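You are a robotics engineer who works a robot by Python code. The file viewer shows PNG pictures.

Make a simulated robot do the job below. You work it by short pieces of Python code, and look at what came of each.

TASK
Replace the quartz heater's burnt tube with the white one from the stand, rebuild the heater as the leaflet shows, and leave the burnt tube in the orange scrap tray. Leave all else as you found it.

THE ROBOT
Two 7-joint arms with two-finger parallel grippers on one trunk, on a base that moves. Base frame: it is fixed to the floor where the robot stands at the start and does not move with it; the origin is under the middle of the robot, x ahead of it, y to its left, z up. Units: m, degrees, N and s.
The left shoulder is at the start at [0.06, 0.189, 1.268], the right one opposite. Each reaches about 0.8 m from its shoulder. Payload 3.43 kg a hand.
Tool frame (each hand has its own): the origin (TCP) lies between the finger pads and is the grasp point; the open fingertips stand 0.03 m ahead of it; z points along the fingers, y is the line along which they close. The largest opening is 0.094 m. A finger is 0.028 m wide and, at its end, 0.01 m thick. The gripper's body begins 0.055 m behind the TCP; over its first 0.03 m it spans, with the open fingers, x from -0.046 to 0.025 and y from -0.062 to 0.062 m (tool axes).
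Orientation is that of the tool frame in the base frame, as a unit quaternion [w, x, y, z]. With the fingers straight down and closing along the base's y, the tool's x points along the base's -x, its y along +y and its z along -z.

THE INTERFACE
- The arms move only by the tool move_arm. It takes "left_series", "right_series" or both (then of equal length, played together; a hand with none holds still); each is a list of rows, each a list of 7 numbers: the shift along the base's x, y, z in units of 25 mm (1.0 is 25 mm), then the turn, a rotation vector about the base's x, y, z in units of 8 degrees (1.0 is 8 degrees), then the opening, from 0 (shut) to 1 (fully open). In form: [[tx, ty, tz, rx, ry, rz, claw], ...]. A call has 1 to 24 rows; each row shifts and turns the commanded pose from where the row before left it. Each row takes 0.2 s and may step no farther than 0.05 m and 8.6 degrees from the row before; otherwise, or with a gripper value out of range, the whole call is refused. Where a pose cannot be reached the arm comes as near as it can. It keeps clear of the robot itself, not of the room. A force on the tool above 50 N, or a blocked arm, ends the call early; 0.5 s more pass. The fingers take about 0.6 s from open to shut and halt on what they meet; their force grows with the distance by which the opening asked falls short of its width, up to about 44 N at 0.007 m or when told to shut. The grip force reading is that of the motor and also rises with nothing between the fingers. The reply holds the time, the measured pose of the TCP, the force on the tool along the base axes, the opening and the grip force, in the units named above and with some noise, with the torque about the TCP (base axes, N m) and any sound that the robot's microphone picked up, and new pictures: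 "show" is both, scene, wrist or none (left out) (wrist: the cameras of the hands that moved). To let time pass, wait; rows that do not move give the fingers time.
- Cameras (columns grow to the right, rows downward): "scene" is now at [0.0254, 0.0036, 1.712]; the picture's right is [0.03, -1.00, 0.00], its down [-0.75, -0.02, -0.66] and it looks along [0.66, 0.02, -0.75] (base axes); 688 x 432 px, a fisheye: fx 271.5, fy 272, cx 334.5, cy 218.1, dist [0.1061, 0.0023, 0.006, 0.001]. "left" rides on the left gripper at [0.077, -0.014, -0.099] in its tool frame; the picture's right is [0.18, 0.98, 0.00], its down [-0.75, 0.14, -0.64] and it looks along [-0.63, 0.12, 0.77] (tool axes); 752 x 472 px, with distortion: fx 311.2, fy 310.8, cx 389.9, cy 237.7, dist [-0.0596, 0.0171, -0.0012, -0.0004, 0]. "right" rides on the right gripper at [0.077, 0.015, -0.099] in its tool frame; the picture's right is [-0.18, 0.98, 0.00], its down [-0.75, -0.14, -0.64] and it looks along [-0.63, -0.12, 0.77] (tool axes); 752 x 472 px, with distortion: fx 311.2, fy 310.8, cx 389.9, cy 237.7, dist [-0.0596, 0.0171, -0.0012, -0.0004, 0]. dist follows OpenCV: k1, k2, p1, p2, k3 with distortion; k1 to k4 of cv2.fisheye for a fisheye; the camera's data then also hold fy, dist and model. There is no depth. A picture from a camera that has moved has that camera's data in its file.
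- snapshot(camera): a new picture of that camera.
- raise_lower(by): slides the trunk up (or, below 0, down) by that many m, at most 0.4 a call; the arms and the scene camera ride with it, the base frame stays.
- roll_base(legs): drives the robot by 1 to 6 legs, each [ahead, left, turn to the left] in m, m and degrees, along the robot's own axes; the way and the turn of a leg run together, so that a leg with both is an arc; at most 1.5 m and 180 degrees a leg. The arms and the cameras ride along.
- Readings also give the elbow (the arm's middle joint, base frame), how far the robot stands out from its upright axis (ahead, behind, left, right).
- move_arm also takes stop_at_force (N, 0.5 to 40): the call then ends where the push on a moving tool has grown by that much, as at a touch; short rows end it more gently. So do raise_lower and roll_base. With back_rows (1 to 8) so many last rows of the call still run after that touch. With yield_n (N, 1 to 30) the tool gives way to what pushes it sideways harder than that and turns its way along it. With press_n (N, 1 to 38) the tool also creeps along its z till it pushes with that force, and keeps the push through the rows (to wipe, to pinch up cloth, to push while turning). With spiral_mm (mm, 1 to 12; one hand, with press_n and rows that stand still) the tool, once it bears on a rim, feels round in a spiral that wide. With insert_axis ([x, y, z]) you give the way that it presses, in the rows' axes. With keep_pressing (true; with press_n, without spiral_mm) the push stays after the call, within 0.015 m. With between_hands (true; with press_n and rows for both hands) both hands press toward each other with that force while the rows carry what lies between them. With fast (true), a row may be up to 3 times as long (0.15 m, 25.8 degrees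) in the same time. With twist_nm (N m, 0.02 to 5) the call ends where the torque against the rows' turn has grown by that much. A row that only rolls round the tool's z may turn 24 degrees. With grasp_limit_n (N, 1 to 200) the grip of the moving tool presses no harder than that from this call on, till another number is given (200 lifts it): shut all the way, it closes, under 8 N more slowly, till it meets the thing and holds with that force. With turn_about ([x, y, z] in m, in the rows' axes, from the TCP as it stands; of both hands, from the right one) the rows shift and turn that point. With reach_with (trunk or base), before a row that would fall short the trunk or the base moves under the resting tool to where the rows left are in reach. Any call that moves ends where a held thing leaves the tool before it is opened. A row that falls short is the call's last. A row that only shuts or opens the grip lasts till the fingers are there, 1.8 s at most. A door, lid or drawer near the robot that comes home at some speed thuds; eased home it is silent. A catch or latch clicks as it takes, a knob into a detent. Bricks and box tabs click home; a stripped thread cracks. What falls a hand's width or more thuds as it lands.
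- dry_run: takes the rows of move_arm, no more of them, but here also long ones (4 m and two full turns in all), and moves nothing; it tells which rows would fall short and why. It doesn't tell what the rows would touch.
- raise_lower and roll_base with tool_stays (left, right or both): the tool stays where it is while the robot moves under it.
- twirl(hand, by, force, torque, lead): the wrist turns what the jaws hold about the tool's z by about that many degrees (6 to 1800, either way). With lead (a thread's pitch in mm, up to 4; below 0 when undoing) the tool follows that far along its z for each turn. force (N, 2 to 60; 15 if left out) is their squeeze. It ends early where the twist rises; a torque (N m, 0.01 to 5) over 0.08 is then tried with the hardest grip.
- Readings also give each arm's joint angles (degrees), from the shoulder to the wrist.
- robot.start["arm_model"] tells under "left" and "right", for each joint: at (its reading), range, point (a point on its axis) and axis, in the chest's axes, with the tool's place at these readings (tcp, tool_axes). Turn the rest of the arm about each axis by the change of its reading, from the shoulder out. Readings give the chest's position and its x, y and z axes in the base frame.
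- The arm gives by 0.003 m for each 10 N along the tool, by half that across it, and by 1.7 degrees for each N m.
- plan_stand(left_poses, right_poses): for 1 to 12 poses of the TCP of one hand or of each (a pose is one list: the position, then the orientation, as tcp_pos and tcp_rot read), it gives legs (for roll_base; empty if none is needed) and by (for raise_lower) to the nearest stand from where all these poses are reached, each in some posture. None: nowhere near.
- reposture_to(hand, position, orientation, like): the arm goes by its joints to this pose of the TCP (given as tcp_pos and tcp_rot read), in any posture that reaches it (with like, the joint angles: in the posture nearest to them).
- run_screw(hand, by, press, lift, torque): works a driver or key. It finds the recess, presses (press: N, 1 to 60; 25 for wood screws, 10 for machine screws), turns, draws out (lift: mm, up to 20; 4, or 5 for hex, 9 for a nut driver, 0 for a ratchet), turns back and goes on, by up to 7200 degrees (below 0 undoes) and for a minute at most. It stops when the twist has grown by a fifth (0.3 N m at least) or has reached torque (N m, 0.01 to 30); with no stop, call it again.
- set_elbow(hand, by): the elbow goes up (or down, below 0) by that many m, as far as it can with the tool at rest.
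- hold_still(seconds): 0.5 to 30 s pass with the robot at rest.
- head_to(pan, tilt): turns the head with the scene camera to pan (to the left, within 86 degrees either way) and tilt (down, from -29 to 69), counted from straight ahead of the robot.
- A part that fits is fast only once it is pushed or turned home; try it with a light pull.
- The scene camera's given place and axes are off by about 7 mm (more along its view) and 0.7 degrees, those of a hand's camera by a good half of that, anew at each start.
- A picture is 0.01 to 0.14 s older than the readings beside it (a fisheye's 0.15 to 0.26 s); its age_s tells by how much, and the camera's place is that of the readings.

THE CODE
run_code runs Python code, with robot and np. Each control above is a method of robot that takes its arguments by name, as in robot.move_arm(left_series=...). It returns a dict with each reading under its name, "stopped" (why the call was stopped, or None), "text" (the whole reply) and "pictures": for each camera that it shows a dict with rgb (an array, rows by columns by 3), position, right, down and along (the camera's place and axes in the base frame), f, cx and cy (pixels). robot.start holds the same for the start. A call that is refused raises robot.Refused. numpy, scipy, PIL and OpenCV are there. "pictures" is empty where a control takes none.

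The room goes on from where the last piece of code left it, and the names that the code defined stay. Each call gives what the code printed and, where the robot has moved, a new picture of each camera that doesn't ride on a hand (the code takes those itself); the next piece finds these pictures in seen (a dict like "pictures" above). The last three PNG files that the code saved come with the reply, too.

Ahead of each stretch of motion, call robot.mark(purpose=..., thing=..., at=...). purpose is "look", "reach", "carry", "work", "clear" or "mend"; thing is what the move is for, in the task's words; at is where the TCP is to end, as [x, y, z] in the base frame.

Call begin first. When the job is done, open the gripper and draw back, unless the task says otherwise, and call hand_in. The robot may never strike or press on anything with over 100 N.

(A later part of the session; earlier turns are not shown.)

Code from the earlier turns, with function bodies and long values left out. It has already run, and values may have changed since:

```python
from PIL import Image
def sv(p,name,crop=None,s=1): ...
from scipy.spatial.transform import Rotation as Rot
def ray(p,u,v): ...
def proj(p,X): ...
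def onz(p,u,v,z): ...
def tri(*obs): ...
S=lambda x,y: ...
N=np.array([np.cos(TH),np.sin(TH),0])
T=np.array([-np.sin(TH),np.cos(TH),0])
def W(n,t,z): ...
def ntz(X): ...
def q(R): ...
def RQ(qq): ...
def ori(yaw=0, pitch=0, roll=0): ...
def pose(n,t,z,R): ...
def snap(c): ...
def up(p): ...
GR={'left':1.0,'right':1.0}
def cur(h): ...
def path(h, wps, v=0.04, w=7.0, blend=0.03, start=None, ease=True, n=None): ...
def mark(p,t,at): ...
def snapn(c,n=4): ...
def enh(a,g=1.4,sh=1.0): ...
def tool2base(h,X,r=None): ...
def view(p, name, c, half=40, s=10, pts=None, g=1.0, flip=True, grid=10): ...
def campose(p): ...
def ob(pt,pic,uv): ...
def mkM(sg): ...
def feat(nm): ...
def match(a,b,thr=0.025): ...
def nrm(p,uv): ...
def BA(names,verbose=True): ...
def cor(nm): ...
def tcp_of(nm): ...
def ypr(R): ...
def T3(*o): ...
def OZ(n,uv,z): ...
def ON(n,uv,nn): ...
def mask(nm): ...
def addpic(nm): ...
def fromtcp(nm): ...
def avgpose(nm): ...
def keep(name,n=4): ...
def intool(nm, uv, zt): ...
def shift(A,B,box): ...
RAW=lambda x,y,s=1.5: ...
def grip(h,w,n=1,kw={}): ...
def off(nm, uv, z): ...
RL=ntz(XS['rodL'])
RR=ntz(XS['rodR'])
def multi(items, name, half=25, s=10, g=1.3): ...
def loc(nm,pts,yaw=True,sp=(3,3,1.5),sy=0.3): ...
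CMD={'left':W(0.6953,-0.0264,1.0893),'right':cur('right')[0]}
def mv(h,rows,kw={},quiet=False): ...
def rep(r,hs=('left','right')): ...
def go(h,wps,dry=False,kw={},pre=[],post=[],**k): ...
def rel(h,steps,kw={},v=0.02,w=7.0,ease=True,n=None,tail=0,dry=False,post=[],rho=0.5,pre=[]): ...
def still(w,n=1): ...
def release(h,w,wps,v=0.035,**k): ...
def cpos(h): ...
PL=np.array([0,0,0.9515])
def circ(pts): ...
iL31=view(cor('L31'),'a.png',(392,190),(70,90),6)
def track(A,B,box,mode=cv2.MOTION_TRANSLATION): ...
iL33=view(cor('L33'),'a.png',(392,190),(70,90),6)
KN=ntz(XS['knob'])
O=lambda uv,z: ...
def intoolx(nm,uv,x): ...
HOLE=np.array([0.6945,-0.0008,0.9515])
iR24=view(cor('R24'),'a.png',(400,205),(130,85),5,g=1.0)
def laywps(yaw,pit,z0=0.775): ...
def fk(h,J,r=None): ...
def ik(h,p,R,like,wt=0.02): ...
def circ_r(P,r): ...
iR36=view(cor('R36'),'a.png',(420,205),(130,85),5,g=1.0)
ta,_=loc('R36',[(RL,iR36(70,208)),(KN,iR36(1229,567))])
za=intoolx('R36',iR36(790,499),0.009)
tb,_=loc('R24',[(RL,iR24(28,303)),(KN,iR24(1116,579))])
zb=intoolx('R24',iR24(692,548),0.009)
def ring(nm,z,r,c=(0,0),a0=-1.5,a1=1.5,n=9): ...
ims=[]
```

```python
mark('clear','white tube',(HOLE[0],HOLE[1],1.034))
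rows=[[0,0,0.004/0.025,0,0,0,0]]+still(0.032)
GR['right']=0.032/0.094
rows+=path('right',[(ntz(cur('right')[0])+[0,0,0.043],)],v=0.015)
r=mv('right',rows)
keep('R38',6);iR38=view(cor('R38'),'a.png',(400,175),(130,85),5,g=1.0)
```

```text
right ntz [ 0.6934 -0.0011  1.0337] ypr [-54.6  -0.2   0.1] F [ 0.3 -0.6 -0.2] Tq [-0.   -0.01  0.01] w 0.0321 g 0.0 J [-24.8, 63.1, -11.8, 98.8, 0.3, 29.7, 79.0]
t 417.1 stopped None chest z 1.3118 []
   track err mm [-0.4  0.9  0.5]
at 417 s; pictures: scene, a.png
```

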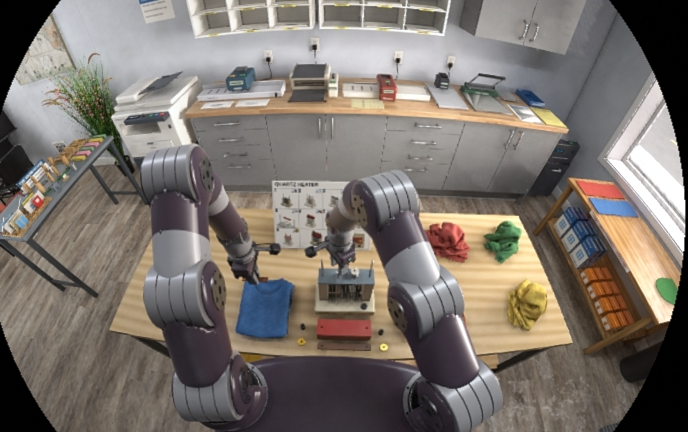

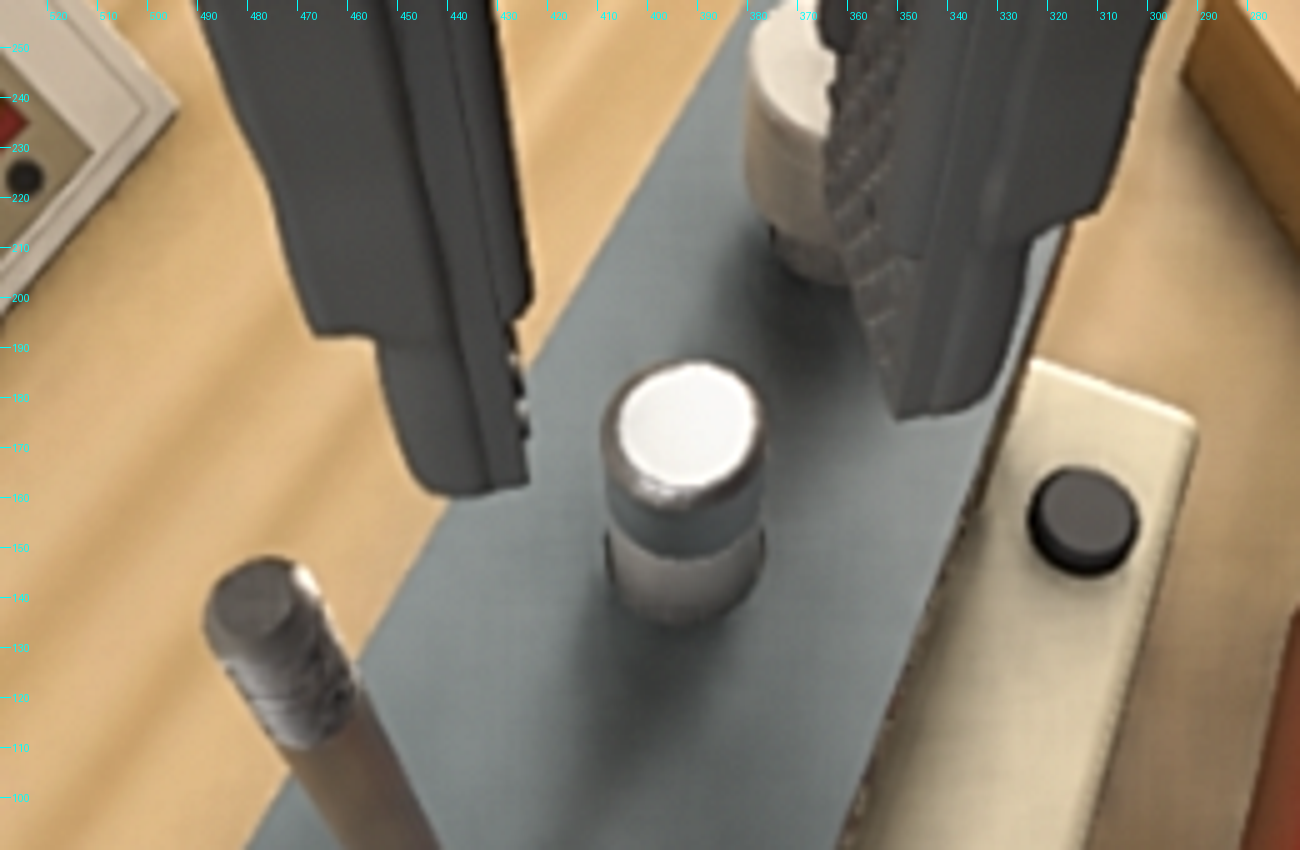

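```python
mark('reach','left cap',(0.715,-0.2506,0.8027))
wps=[((0.694,-0.003,1.08),None,None,0.03),((0.695,-0.06,1.115),),((0.705,-0.16,1.11),None,0.04),((0.715,-0.235,1.05),),((0.715,-0.2506,0.95),),((0.715,-0.2506,0.845),ori(-55),0.042,0.03)]
go('right',wps,dry=True);go('right',wps)
keep('R39',4);iR39=view(cor('R39'),'a.png',(392,175),(60,50),9,g=1.0)
```

```text
16 every row is in reach
right ntz [ 0.7146 -0.251   0.8432] ypr [-55.3   0.1  -0.2] F [-0.8 -0.5  0.4] Tq [-0.01  0.03  0.02] w 0.0441 g 0.2 J [7.5, 89.8, -2.8, 74.6, -0.4, 18.5, 48.0]
t 420.9 stopped None chest z 1.3189 []
   track err mm [-0.4 -0.4 -1.8]
at 421 s; pictures: scene, a.png
```

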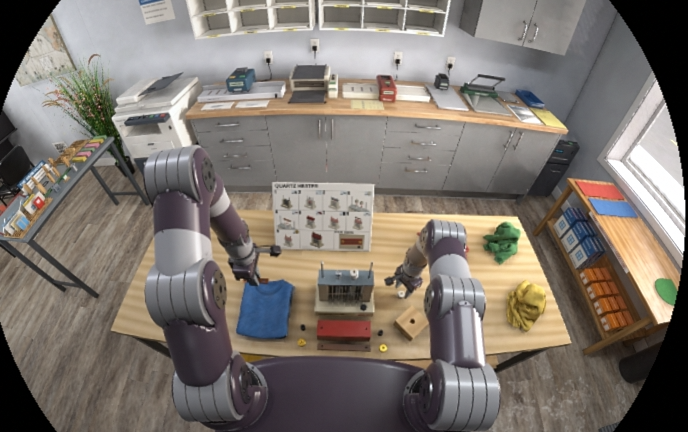

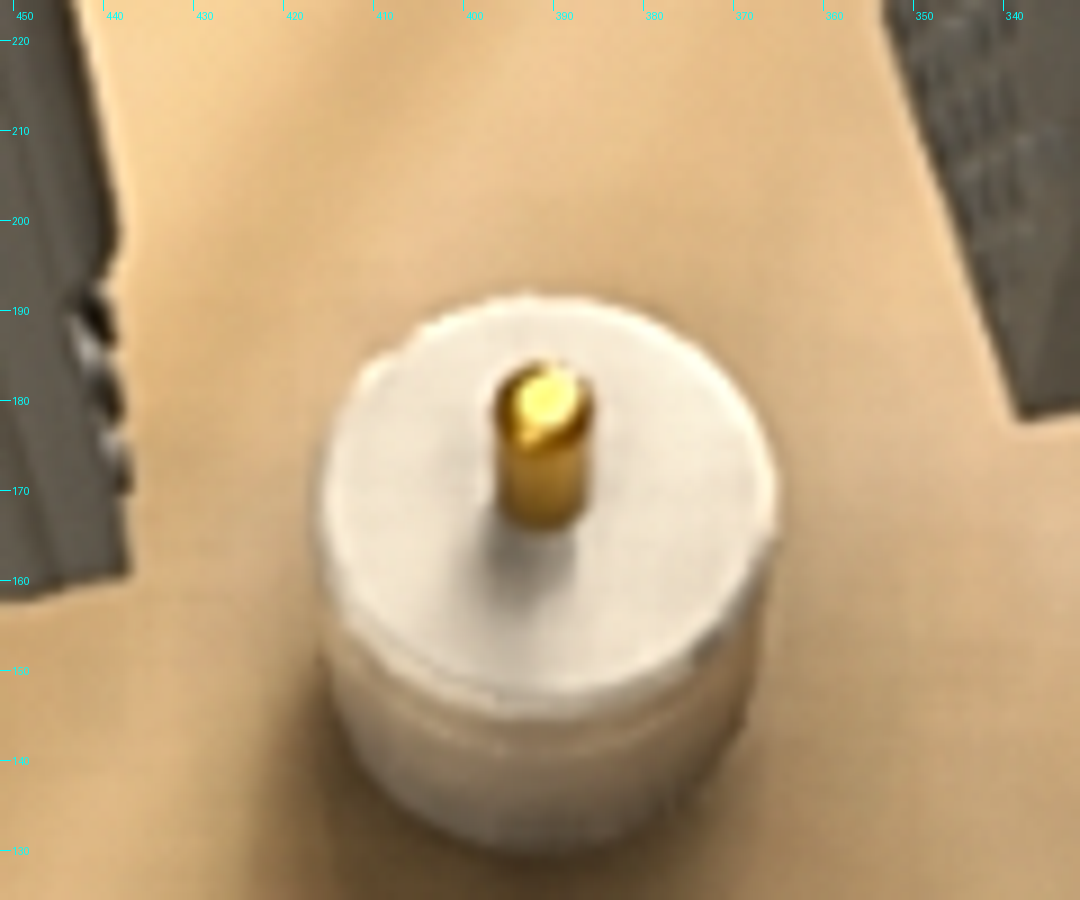

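```python
d=off('R39',iR39(545,492),0.7895);print(d, off('R39',iR39(546,400),0.799))
r=rel('right',[((d[0],d[1],-0.018),None,0.04),((d[0],d[1],d[2]+0.0138),None,0.037)],v=0.012,post=still(0,3),kw=dict(grasp_limit_n=12))
assert 0.026<r['right_gripper_width']<0.029
keep('R40',4);print(track('R22','R40',(380,180,405,240)))
mark('carry','left cap',(HOLE[0],HOLE[1],1.002))
p=cpos('right')
wps=[(p+[0,0,0.03],None,None,0.02),((0.715,-0.25,0.95),),((0.712,-0.23,1.06),),((0.70,-0.15,1.115),),((0.695,-0.05,1.11),),((0.6935,-0.002,1.075),),((0.6935,-0.0015,1.028),ori(-55),None,0.018)]
go('right',wps,dry=True);go('right',wps)
keep('R41',6);iR41=view(cor('R41'),'a.png',(400,175),(130,85),5,g=1.0)
```

```text
[-0.0004 -0.0005 -0.0537] [-0.0001 -0.0013 -0.0442]
right ntz [ 0.7139 -0.2518  0.8028] ypr [-55.3   0.2  -0. ] F [-0.2 -0.7  0.1] Tq [0.01 0.01 0.02] w 0.0276 g 7.2 J [7.6, 99.8, -3.7, 63.7, -0.2, 20.0, 47.8]
t 424.5 stopped None chest z 1.3285 []
   track err mm [-0.5 -0.5 -1.4]
(array([-0.12, -0.74]), 0.988)
18 every row is in reach
right ntz [ 0.6928 -0.0015  1.0276] ypr [-55.   -0.1  -0. ] F [-0.5  0.  -0.4] Tq [-0.   -0.01  0.03] w 0.0276 g 7.9 J [-24.9, 61.0, 1.0, 90.1, 0.4, 27.9, 79.3]
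t 429.0 stopped None chest z 1.3362 []
   track err mm [-0.7  0.  -0.4]
at 429 s; pictures: scene, a.png
```

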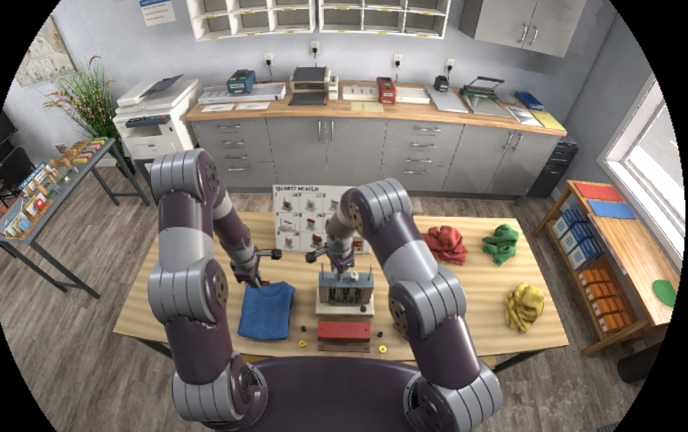

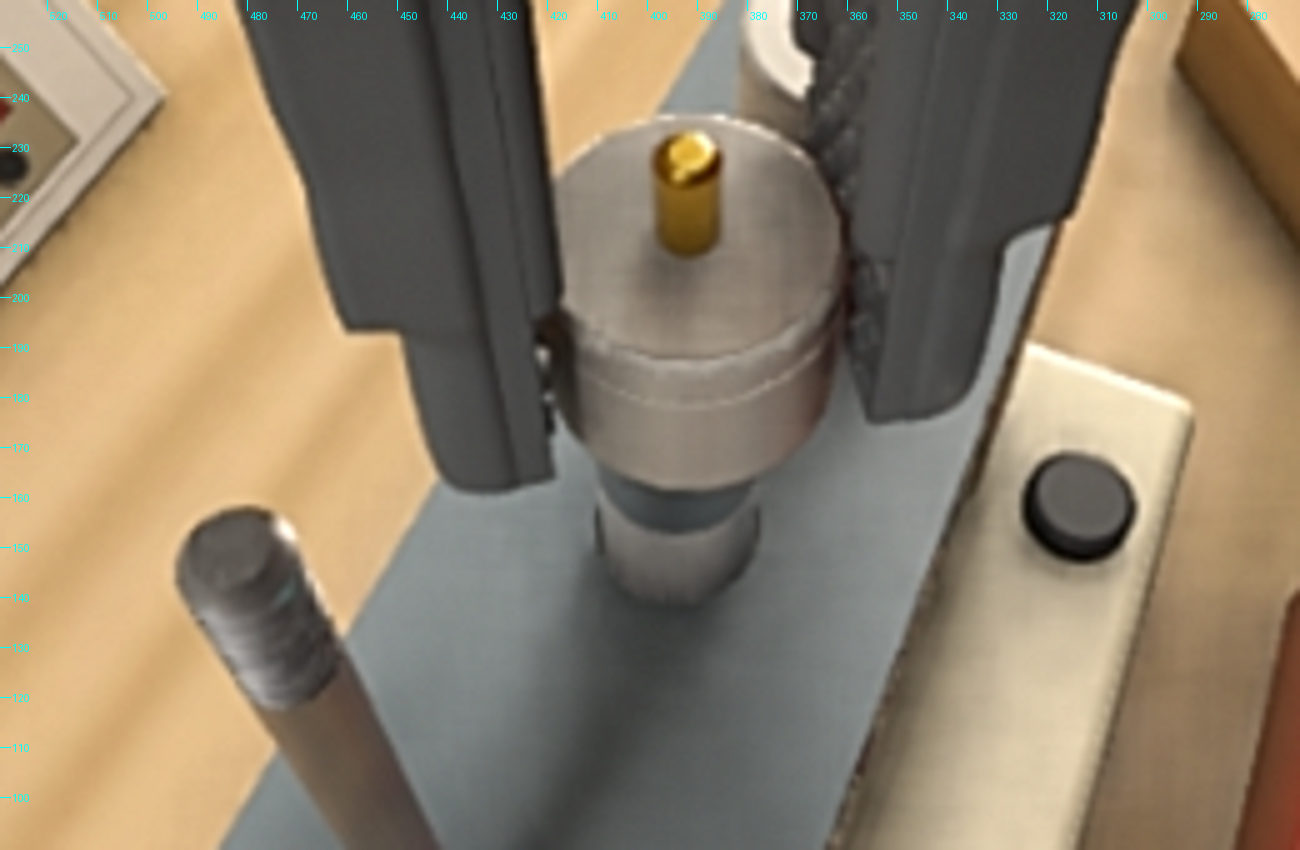

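```python
t38,_=loc('R38',[(RL,iR38(253,600)),(KN,iR38(1085,513))]);dd=t38-ntz(tcp_of('R38')[0])
tt=OZ('R38',iR38(687,424),0.983-dd[2])+dd;print('tube top',tt)
t,y=loc('R41',[(RL,iR41(227,550)),(KN,iR41(1081,497))])
capt=intool('R41',iR41(688,236),0.0137);print('cap in tool',capt)
co=ntz(tcp_of('R41')[1].apply([capt[0],capt[1],0]))
dd=t-ntz(tcp_of('R41')[0]);print('ferrule',circ_r([OZ('R41',iR41(*uv),0.970-dd[2])+dd for uv in((600,482),(630,520),(676,533),(725,520),(754,487))],0.009))
d=tt-co-t;print(d)
r=rel('right',[((d[0],d[1],-0.006),None,None,0.004),((d[0],d[1],-0.031),None,None,0.004)],kw=dict(stop_at_force=3),ease=False,rho=0.8)
keep('R42',5);iR42=view(cor('R42'),'a.png',(400,205),(130,85),5,g=1.0)
```

```text
loc R38 corr mm/deg [ 0.37  0.97 -1.07  0.12] res px [-0.  -0.   0.1 -0.1] tcp [ 0.6941 -0.0008  1.0327] ypr [-54.4643  -0.13     0.03  ]
tube top [ 0.6947 -0.0016  0.983 ]
loc R41 corr mm/deg [ 1.31  1.19 -0.54  0.01] res px [-0.   0.   0.1 -0.1] tcp [ 0.6934 -0.0007  1.0273] ypr [-54.9409  -0.16    -0.1   ]
cap in tool [0.0002 0.     0.0137]
ferrule [ 0.6949 -0.0011]
[ 0.0014 -0.0011 -0.0443]
right ntz [ 0.6943 -0.0032  1.001 ] ypr [-55.   -0.1  -0.2] F [0.4 0.1 0.8] Tq [ 0.01 -0.06  0.01] w 0.0276 g 8.0 J [-24.6, 64.8, 1.8, 87.2, 0.4, 26.2, 79.0]
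t 431.2 stopped stopped in row 8 (right hand): the force on the tool changed by as much as was asked; the commanded pose now lies on the row's line, as far along as the tool got chest z 1.3362 []
   track err mm [0. 0. 0.]
at 431 s; pictures: scene, a.png
```

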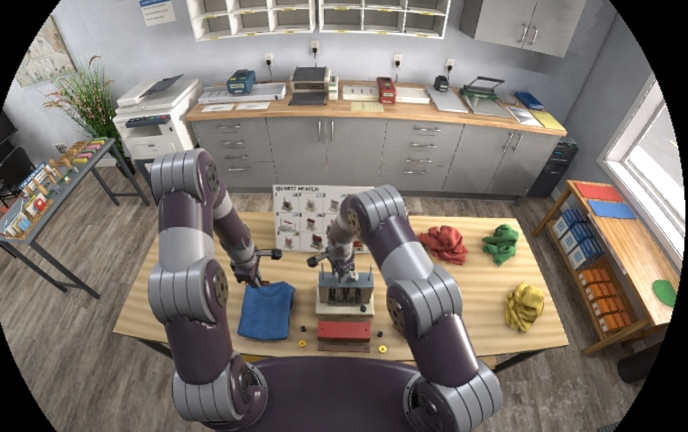

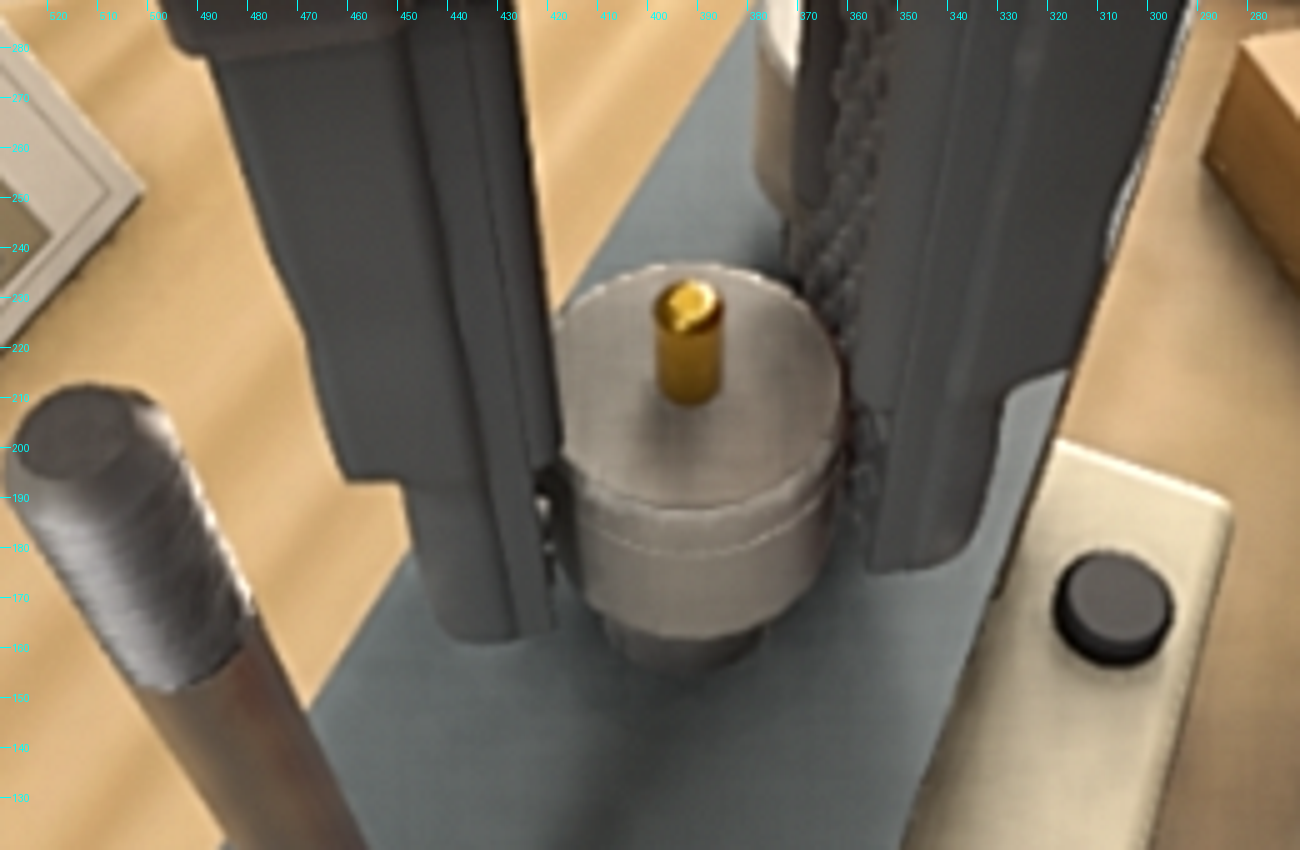

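```python
mark('clear','left cap',(0.59,-0.23,1.09))
p=cpos('right')
release('right',0.039,[(p+[0,0,0.03],None,None,0.015),(p+[0,0,0.085],),((0.65,-0.08,1.115),ori(-38)),((0.59,-0.23,1.09),ori(0))])
keep('R43',5);iR43=view(cor('R43'),'c.png',(640,215),(110,75),6,g=1.0)
CMD['left']=cur('left')[0]
mark('carry','copper link',(0.6925,-0.0244,1.0208))
wps=[((0.62,0.13,1.085),),((0.635,0.03,1.085),),((0.68,-0.02,1.068),None,None,0.02),((0.6925,-0.0245,1.04),ori(90.55),None,0.012)]
go('left',wps,dry=True,v=0.032);go('left',wps,v=0.032)
keep('L35',6);keep('R44',4)
iL35=view(cor('L35'),'a.png',(392,190),(70,90),6);iR44=view(cor('R44'),'b.png',(640,215),(110,75),6,g=1.0)
```

```text
right ntz [ 0.5908 -0.2298  1.0908] ypr [ 0.2 -0.   0.5] F [-0.5  0.3 -0.1] Tq [ 0.02 -0.02  0.  ] w 0.0396 g 0.0 J [7.2, 33.1, 12.6, 122.9, 2.6, 11.5, -10.1]
t 435.0 stopped None chest z 1.3366 []
   track err mm [0.8 0.2 0.8]
15 every row is in reach
left ntz [ 0.6918 -0.0247  1.0389] ypr [90.6 -0.  -0.2] F [-0.2 -0.2 -1.4] Tq [ 0.01 -0.01 -0.01] w 0.0152 g 13.0 J [-27.0, 62.6, -1.6, 89.6, -0.2, 29.2, 117.8]
t 438.8 stopped None chest z 1.3445 []
   track err mm [-0.7 -0.2 -1.1]
at 439 s; pictures: scene, c.png, a.png, b.png
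```

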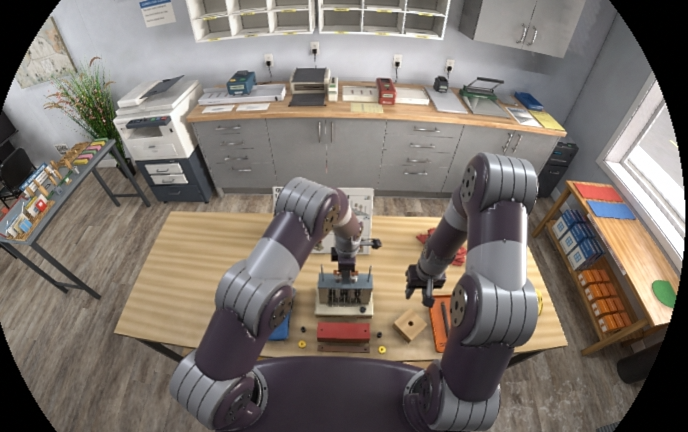

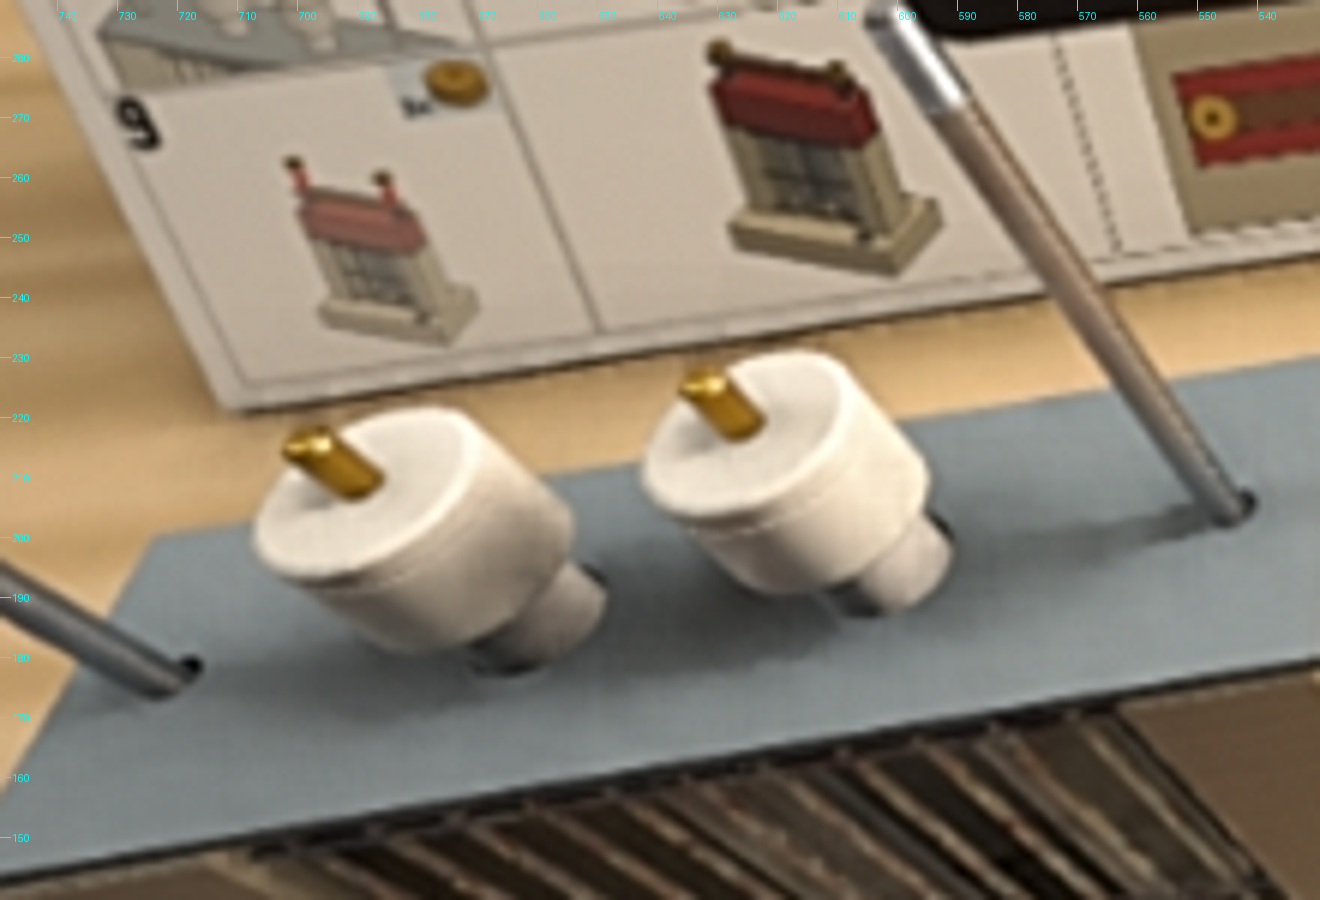

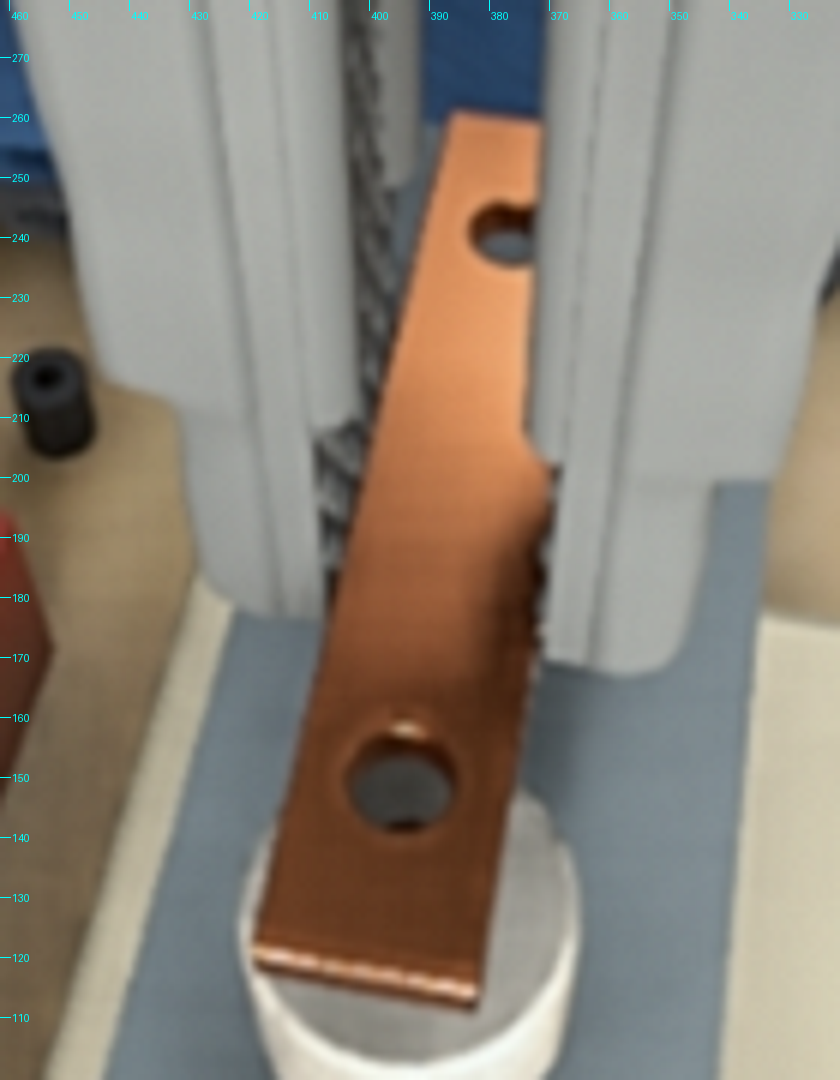

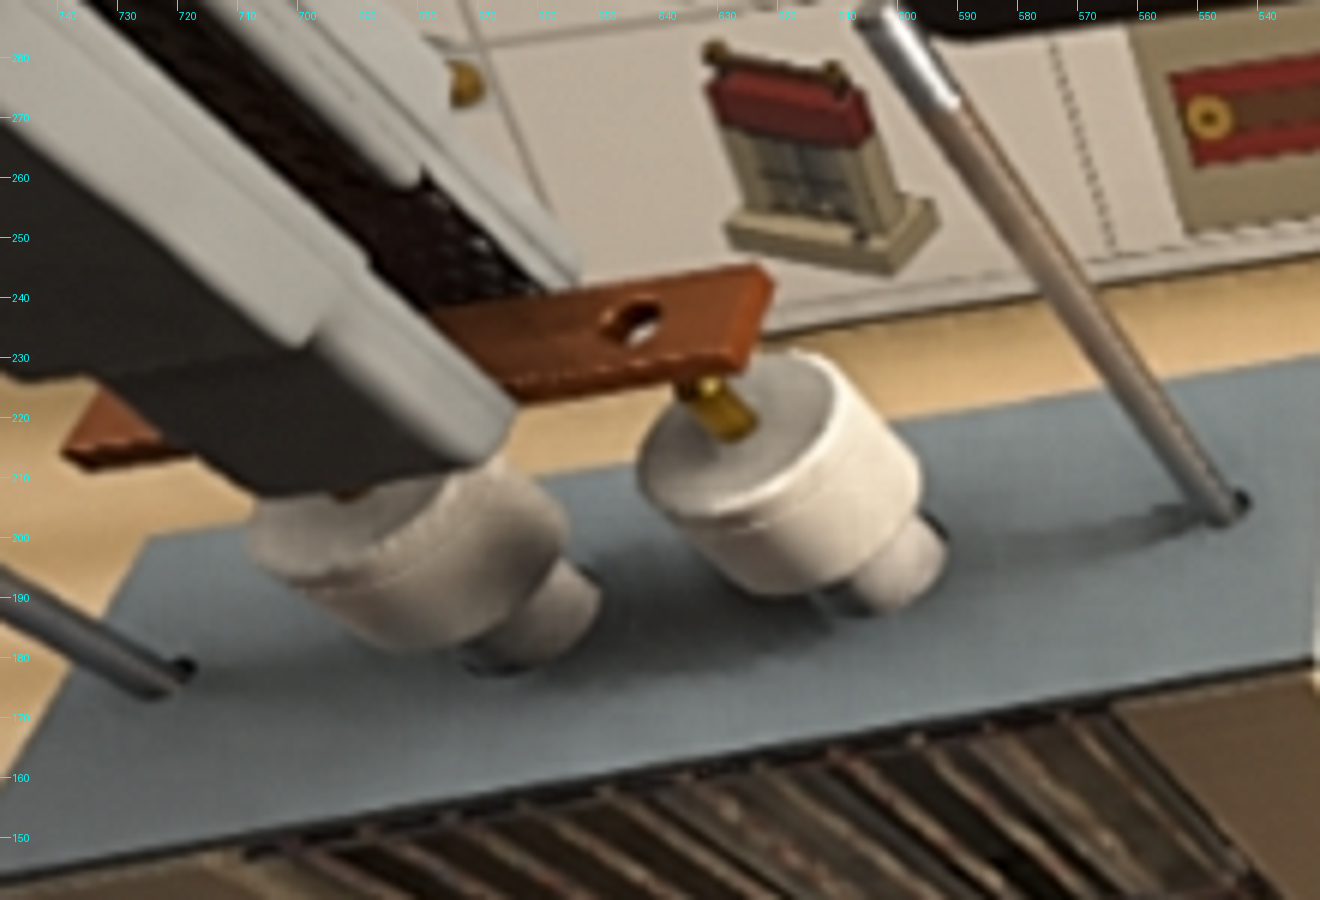

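```python
t43,_=loc('R43',[(RR,iR43(880,14)),(RR*[1,1,0]+PL,iR43(1228,508)),(RL*[1,1,0]+PL,iR43(170,676))]);dd=t43-ntz(tcp_of('R43')[0])
pL=OZ('R43',iR43(307,443),0.998-dd[2])+dd;pR=OZ('R43',iR43(702,383),0.998-dd[2])+dd;print('pins',pL,pR,pL-pR)
print('rodR px',proj(cor('L35'),W(*RR)))
m35=multi([('L35',RR),('L33',RR),('L32',RR)],'a.png',half=40,s=6)
def capin(nm,inv,pts,z):
    zt=ntz(tcp_of(nm)[0])[2]-z;P=[intool(nm,inv(*uv),zt) for uv in pts];return circ(P),zt
print('L35 capR',capin('L35',iL35,((238,925),(250,865),(275,822),(525,795),(565,845),(581,915),(560,1000),(410,1070),(270,1020)),0.9885))
print('L33 capR',capin('L33',iL33,((222,900),(240,830),(283,775),(522,775),(560,830),(575,895),(550,985),(400,1053),(255,1000)),0.9885))
print('holes',intool('L35',iL35(402,781),0.026),intool('L35',iL35(510,234),0.026))
```

```text
loc R43 corr mm/deg [ 0.56 -1.85  1.31  0.31] res px [ 0.6  1.5  0.4 -1.  -1.1 -0.9] tcp [ 0.5907 -0.2325  1.0921] ypr [ 0.4966 -0.08    0.48  ]
pins [ 0.6958 -0.0013  0.998 ] [ 0.696  -0.0527  0.998 ] [-0.0003  0.0514  0.    ]
rodR px [[429.6956  -2.4207]]
L35 capR ((array([ 0.0259, -0.0002]), np.float64(0.013772291327600382)), np.float64(0.05113418161597327))
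L33 capR ((array([0.0259, 0.0006]), np.float64(0.013816490401674155)), np.float64(0.04675257049453052))
holes [0.0262 0.     0.026 ] [-0.0255  0.0002  0.026 ]
at 439 s; pictures: a.png
```

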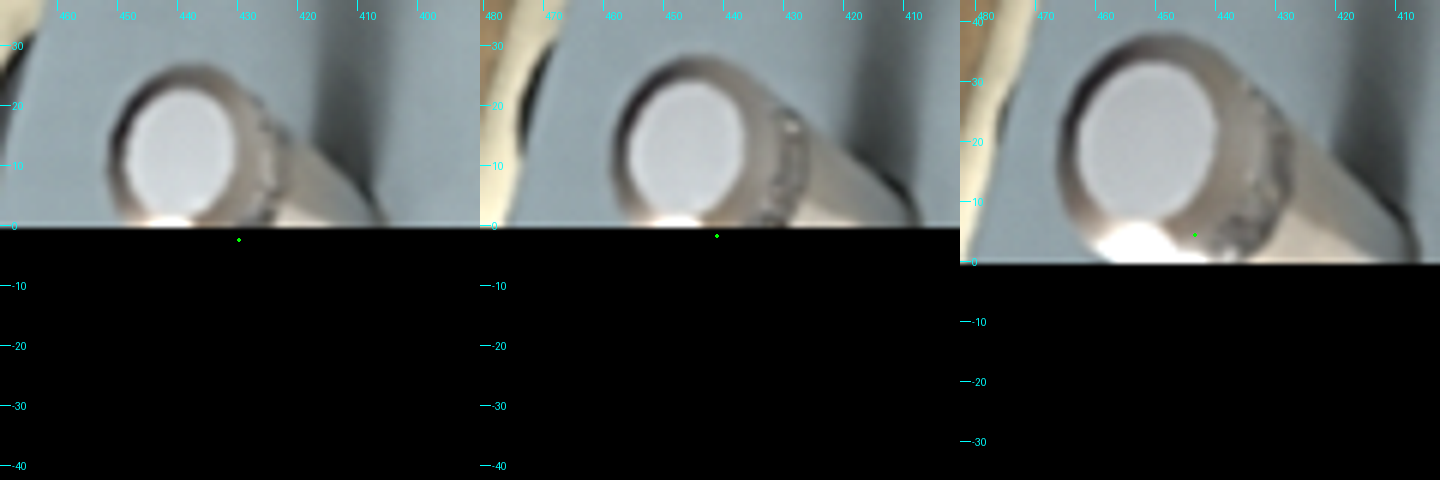

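```python
r=rel('left',[((0.0003,0,-0.006),None,None),((0.0003,0,-0.022),None,None)],v=0.0035,kw=dict(stop_at_force=2.5),ease=False,rho=1)
keep('L36',4);keep('R45',3)
iL36=view(cor('L36'),'a.png',(392,190),(70,90),6);iR45=view(cor('R45'),'b.png',(640,215),(110,75),6,g=1.0)
```

```text
left ntz [ 0.6919 -0.0232  1.0321] ypr [90.6 -0.  -0.2] F [ 0.1 -0.3  0. ] Tq [ 0.03  0.   -0.03] w 0.0152 g 12.8 J [-26.9, 63.5, -1.2, 89.1, -0.2, 28.5, 117.8]
t 440.2 stopped stopped in row 4 (left hand): the force on the tool changed by as much as was asked; the commanded pose now lies on the row's line, as far along as the tool got chest z 1.3444 []
   track err mm [0. 0. 0.]
at 440 s; pictures: scene, a.png, b.png
```

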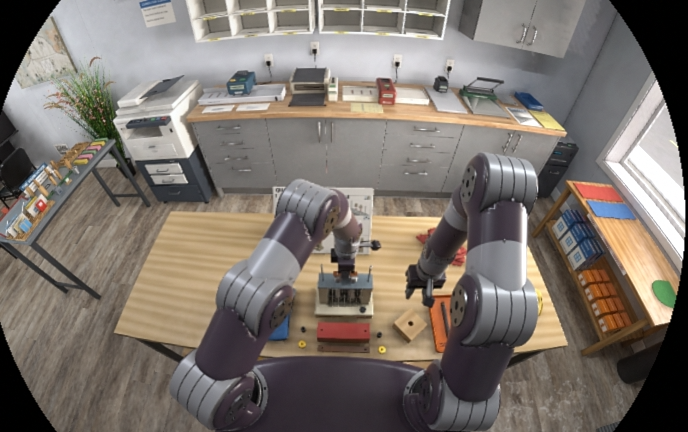

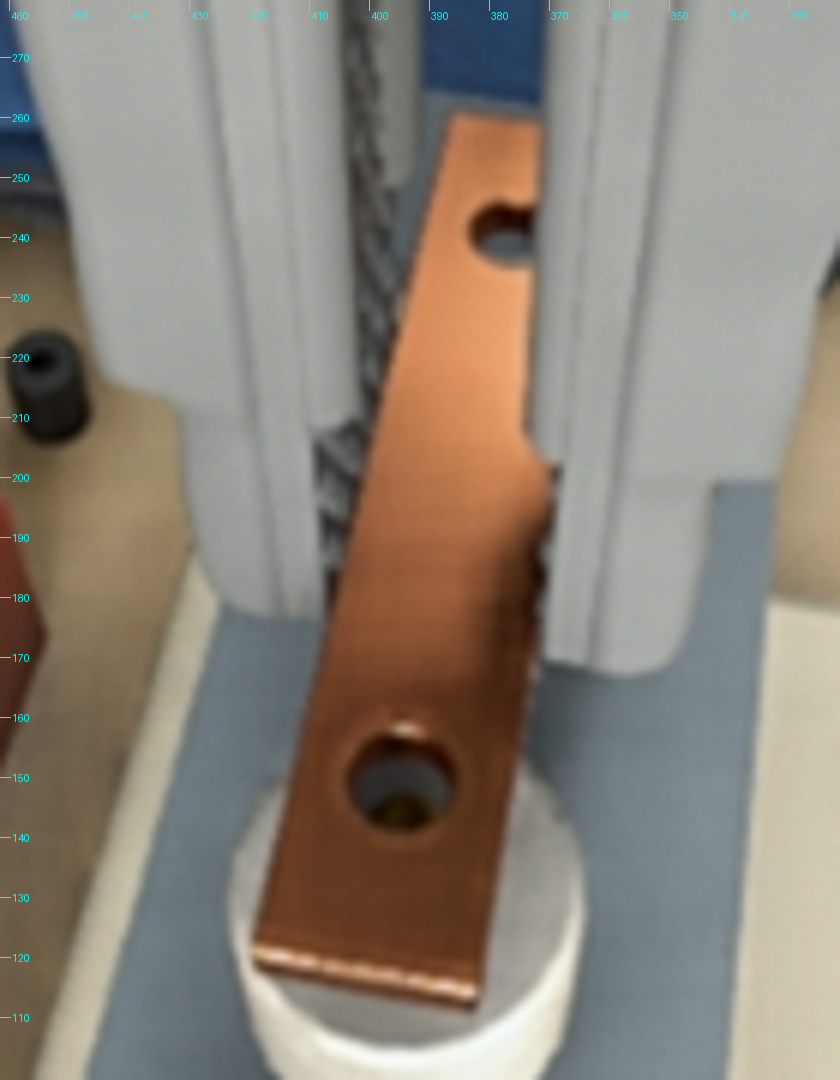

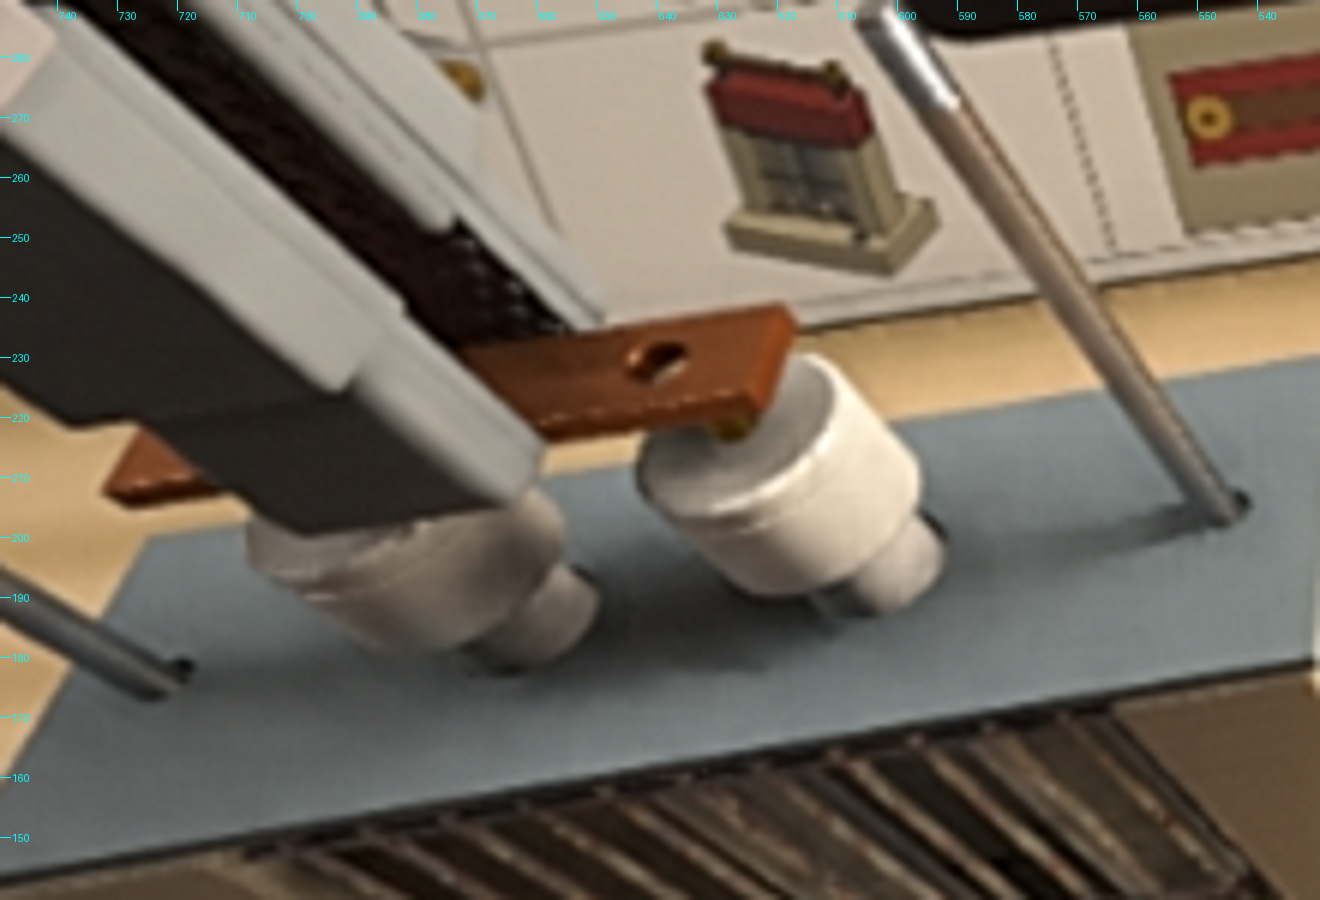

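```python
print('L36 capR',capin('L36',iL36,((228,900),(245,830),(283,780),(525,765),(566,825),(585,895),(558,985),(405,1053),(258,1000)),0.9885))
for n_ in (0.6945,0.695): print(ON('R43',iR43(307,443),n_-dd[0]-0.0004)+dd,ON('R43',iR43(702,383),n_-dd[0])+dd)
print(T3(('R43',iR43(307,443)),('R42',iR42(690,298))),T3(('R43',iR43(702,383)),('L31',iL31(410,745))))
print(tcp_of('R42')[0]@N,tcp_of('R42')[0]@T, loc('R42',[(RL,iR42(78,432)),(KN,iR42(1114,598))]))
```

```text
L36 capR ((array([ 0.0268, -0.0002]), np.float64(0.013690990821687453)), np.float64(0.043794871088033926))
[ 0.6941 -0.0033  0.9998] [ 0.6945 -0.0541  0.9996]
[ 0.6946 -0.0027  0.9992] [ 0.695  -0.0537  0.9991]
(array([ 0.6929, -0.0029,  1.    ]), [0.0006, 0.0006]) (array([ 0.6937, -0.051 ,  0.9986]), [0.0013, 0.0013])
loc R42 corr mm/deg [ 1.65  1.65  0.07 -0.09] res px [ 0.   0.   0.  -0.1] tcp [ 0.6956 -0.0021  1.001 ] ypr [-55.0176  -0.13    -0.15  ]
0.6939473724508615 -0.0037494326764830836 (array([ 0.6956, -0.0021,  1.001 ]), array([-55.0176,  -0.13  ,  -0.15  ]))
at 440 s; pictures: none, as the robot has not moved
```

```python
dR=Rot.from_euler('z',-1.2,degrees=True)
r=rel('left',[((0.0008,-0.0013,0.0003),dR,None,0.0012),((0.0008,-0.0013,-0.015),dR,None)],v=0.003,kw=dict(stop_at_force=3),ease=False,rho=1)
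keep('L37',4);keep('R46',3)
iL37=view(cor('L37'),'a.png',(392,190),(70,90),6);iR46=view(cor('R46'),'b.png',(640,215),(110,75),6,g=1.0)
```

```text
left ntz [ 0.6925 -0.0264  1.032 ] ypr [89.5  0.1 -0.1] F [ 0.5 -0.8 -1. ] Tq [-0.    0.02  0.01] w 0.0152 g 12.4 J [-27.1, 63.9, -1.3, 88.3, -0.3, 29.0, 117.0]
t 441.6 stopped stopped in row 4 (left hand): the force on the tool changed by as much as was asked; the commanded pose now lies on the row's line, as far along as the tool got chest z 1.3444 []
   track err mm [0. 0. 0.]
at 442 s; pictures: scene, a.png, b.png
```

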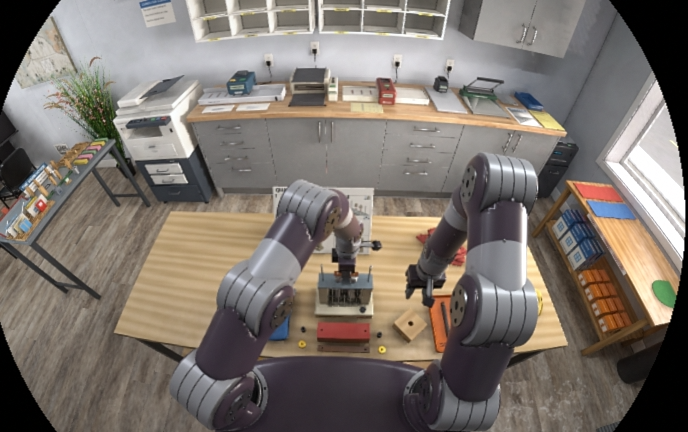

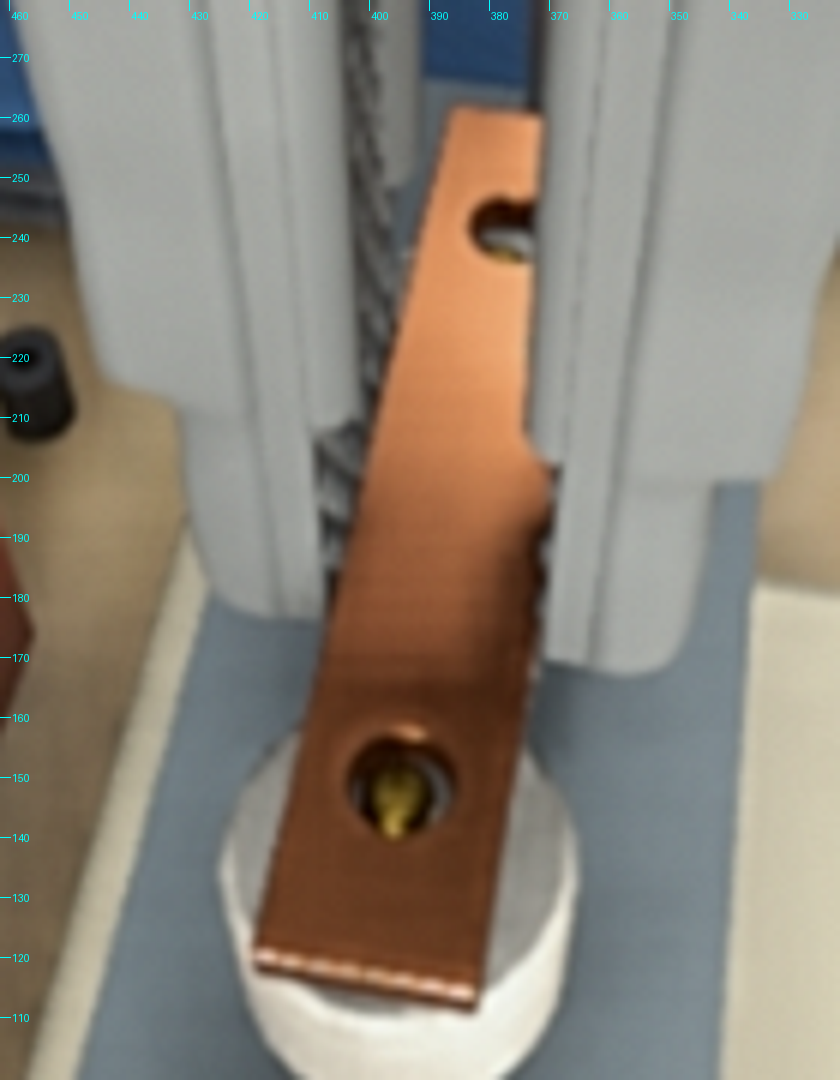

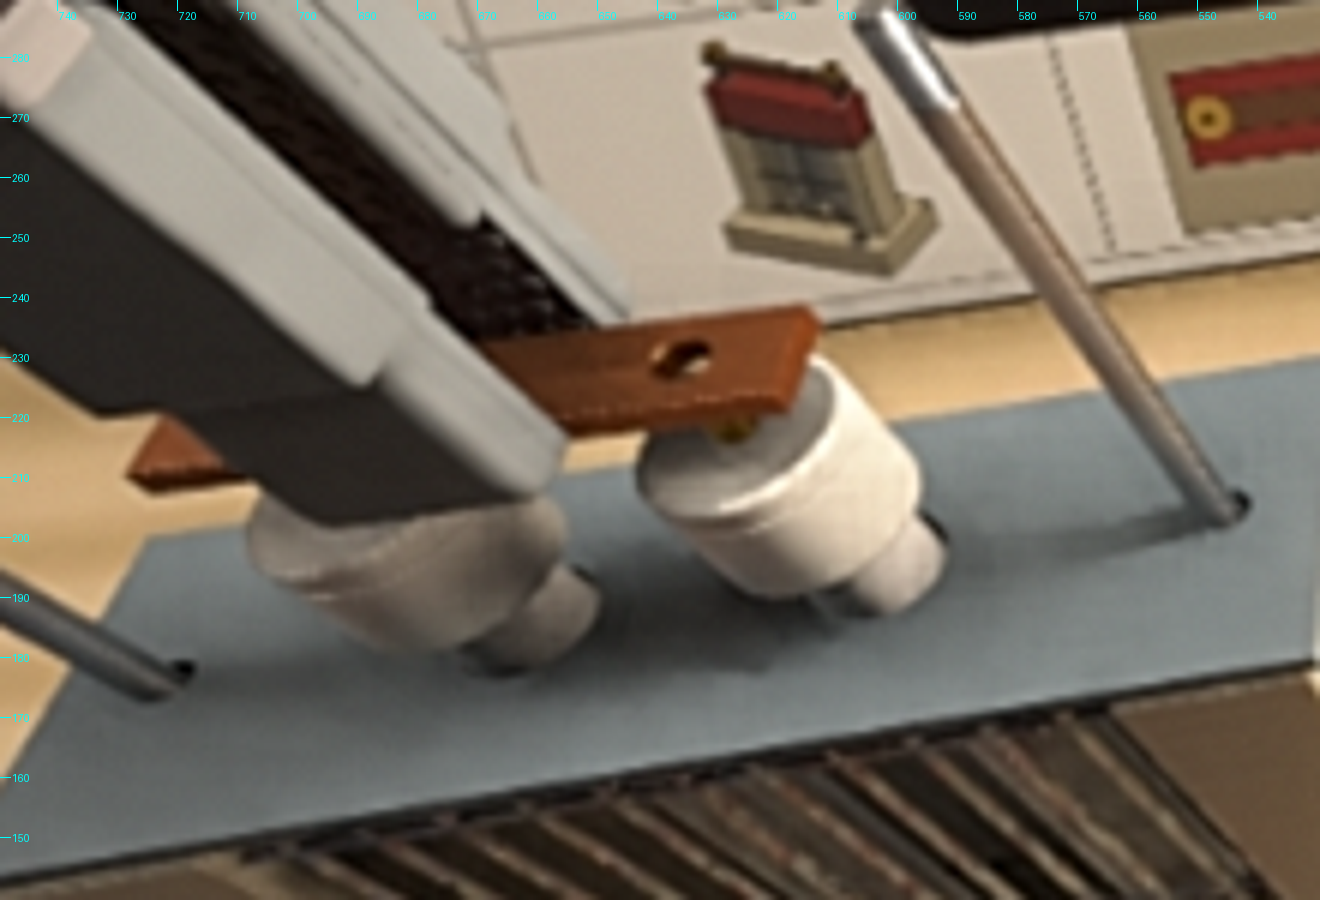

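```python
print('L37 capR',capin('L37',iL37,((220,875),(240,800),(300,735),(528,745),(562,805),(579,870),(552,960),(250,965)),0.9885))
zt=ntz(tcp_of('L37')[0])[2]
th=np.linspace(0,2*np.pi,16,endpoint=False)
def rg(nm,c,r): t_,R_=tcp_of(nm);return proj(cor(nm),[t_+R_.apply([c[0]+r*np.cos(a),c[1]+r*np.sin(a),c[2]]) for a in th])
keep('L37',10)
a=view(cor('L37'),'a.png',(376,241),(14,14),25,g=1.6);A=np.array(Image.open('a.png'))
b=view(cor('L37'),'a.png',(394,148),(14,14),25,g=2.2);B=np.array(Image.open('a.png'))
sv(np.concatenate([A,B],1),'a.png')
a2=view(cor('L31'),'b.png',(376,243),(14,14),25,g=1.6);A=np.array(Image.open('b.png'))
b2=view(cor('L31'),'b.png',(394,150),(14,14),25,g=2.2);B=np.array(Image.open('b.png'))
sv(np.concatenate([A,B],1),'b.png')
```

```text
L37 capR ((array([0.0255, 0.0005]), np.float64(0.013916329009447587)), np.float64(0.04305603676718517))
at 442 s; pictures: a.png, b.png
```

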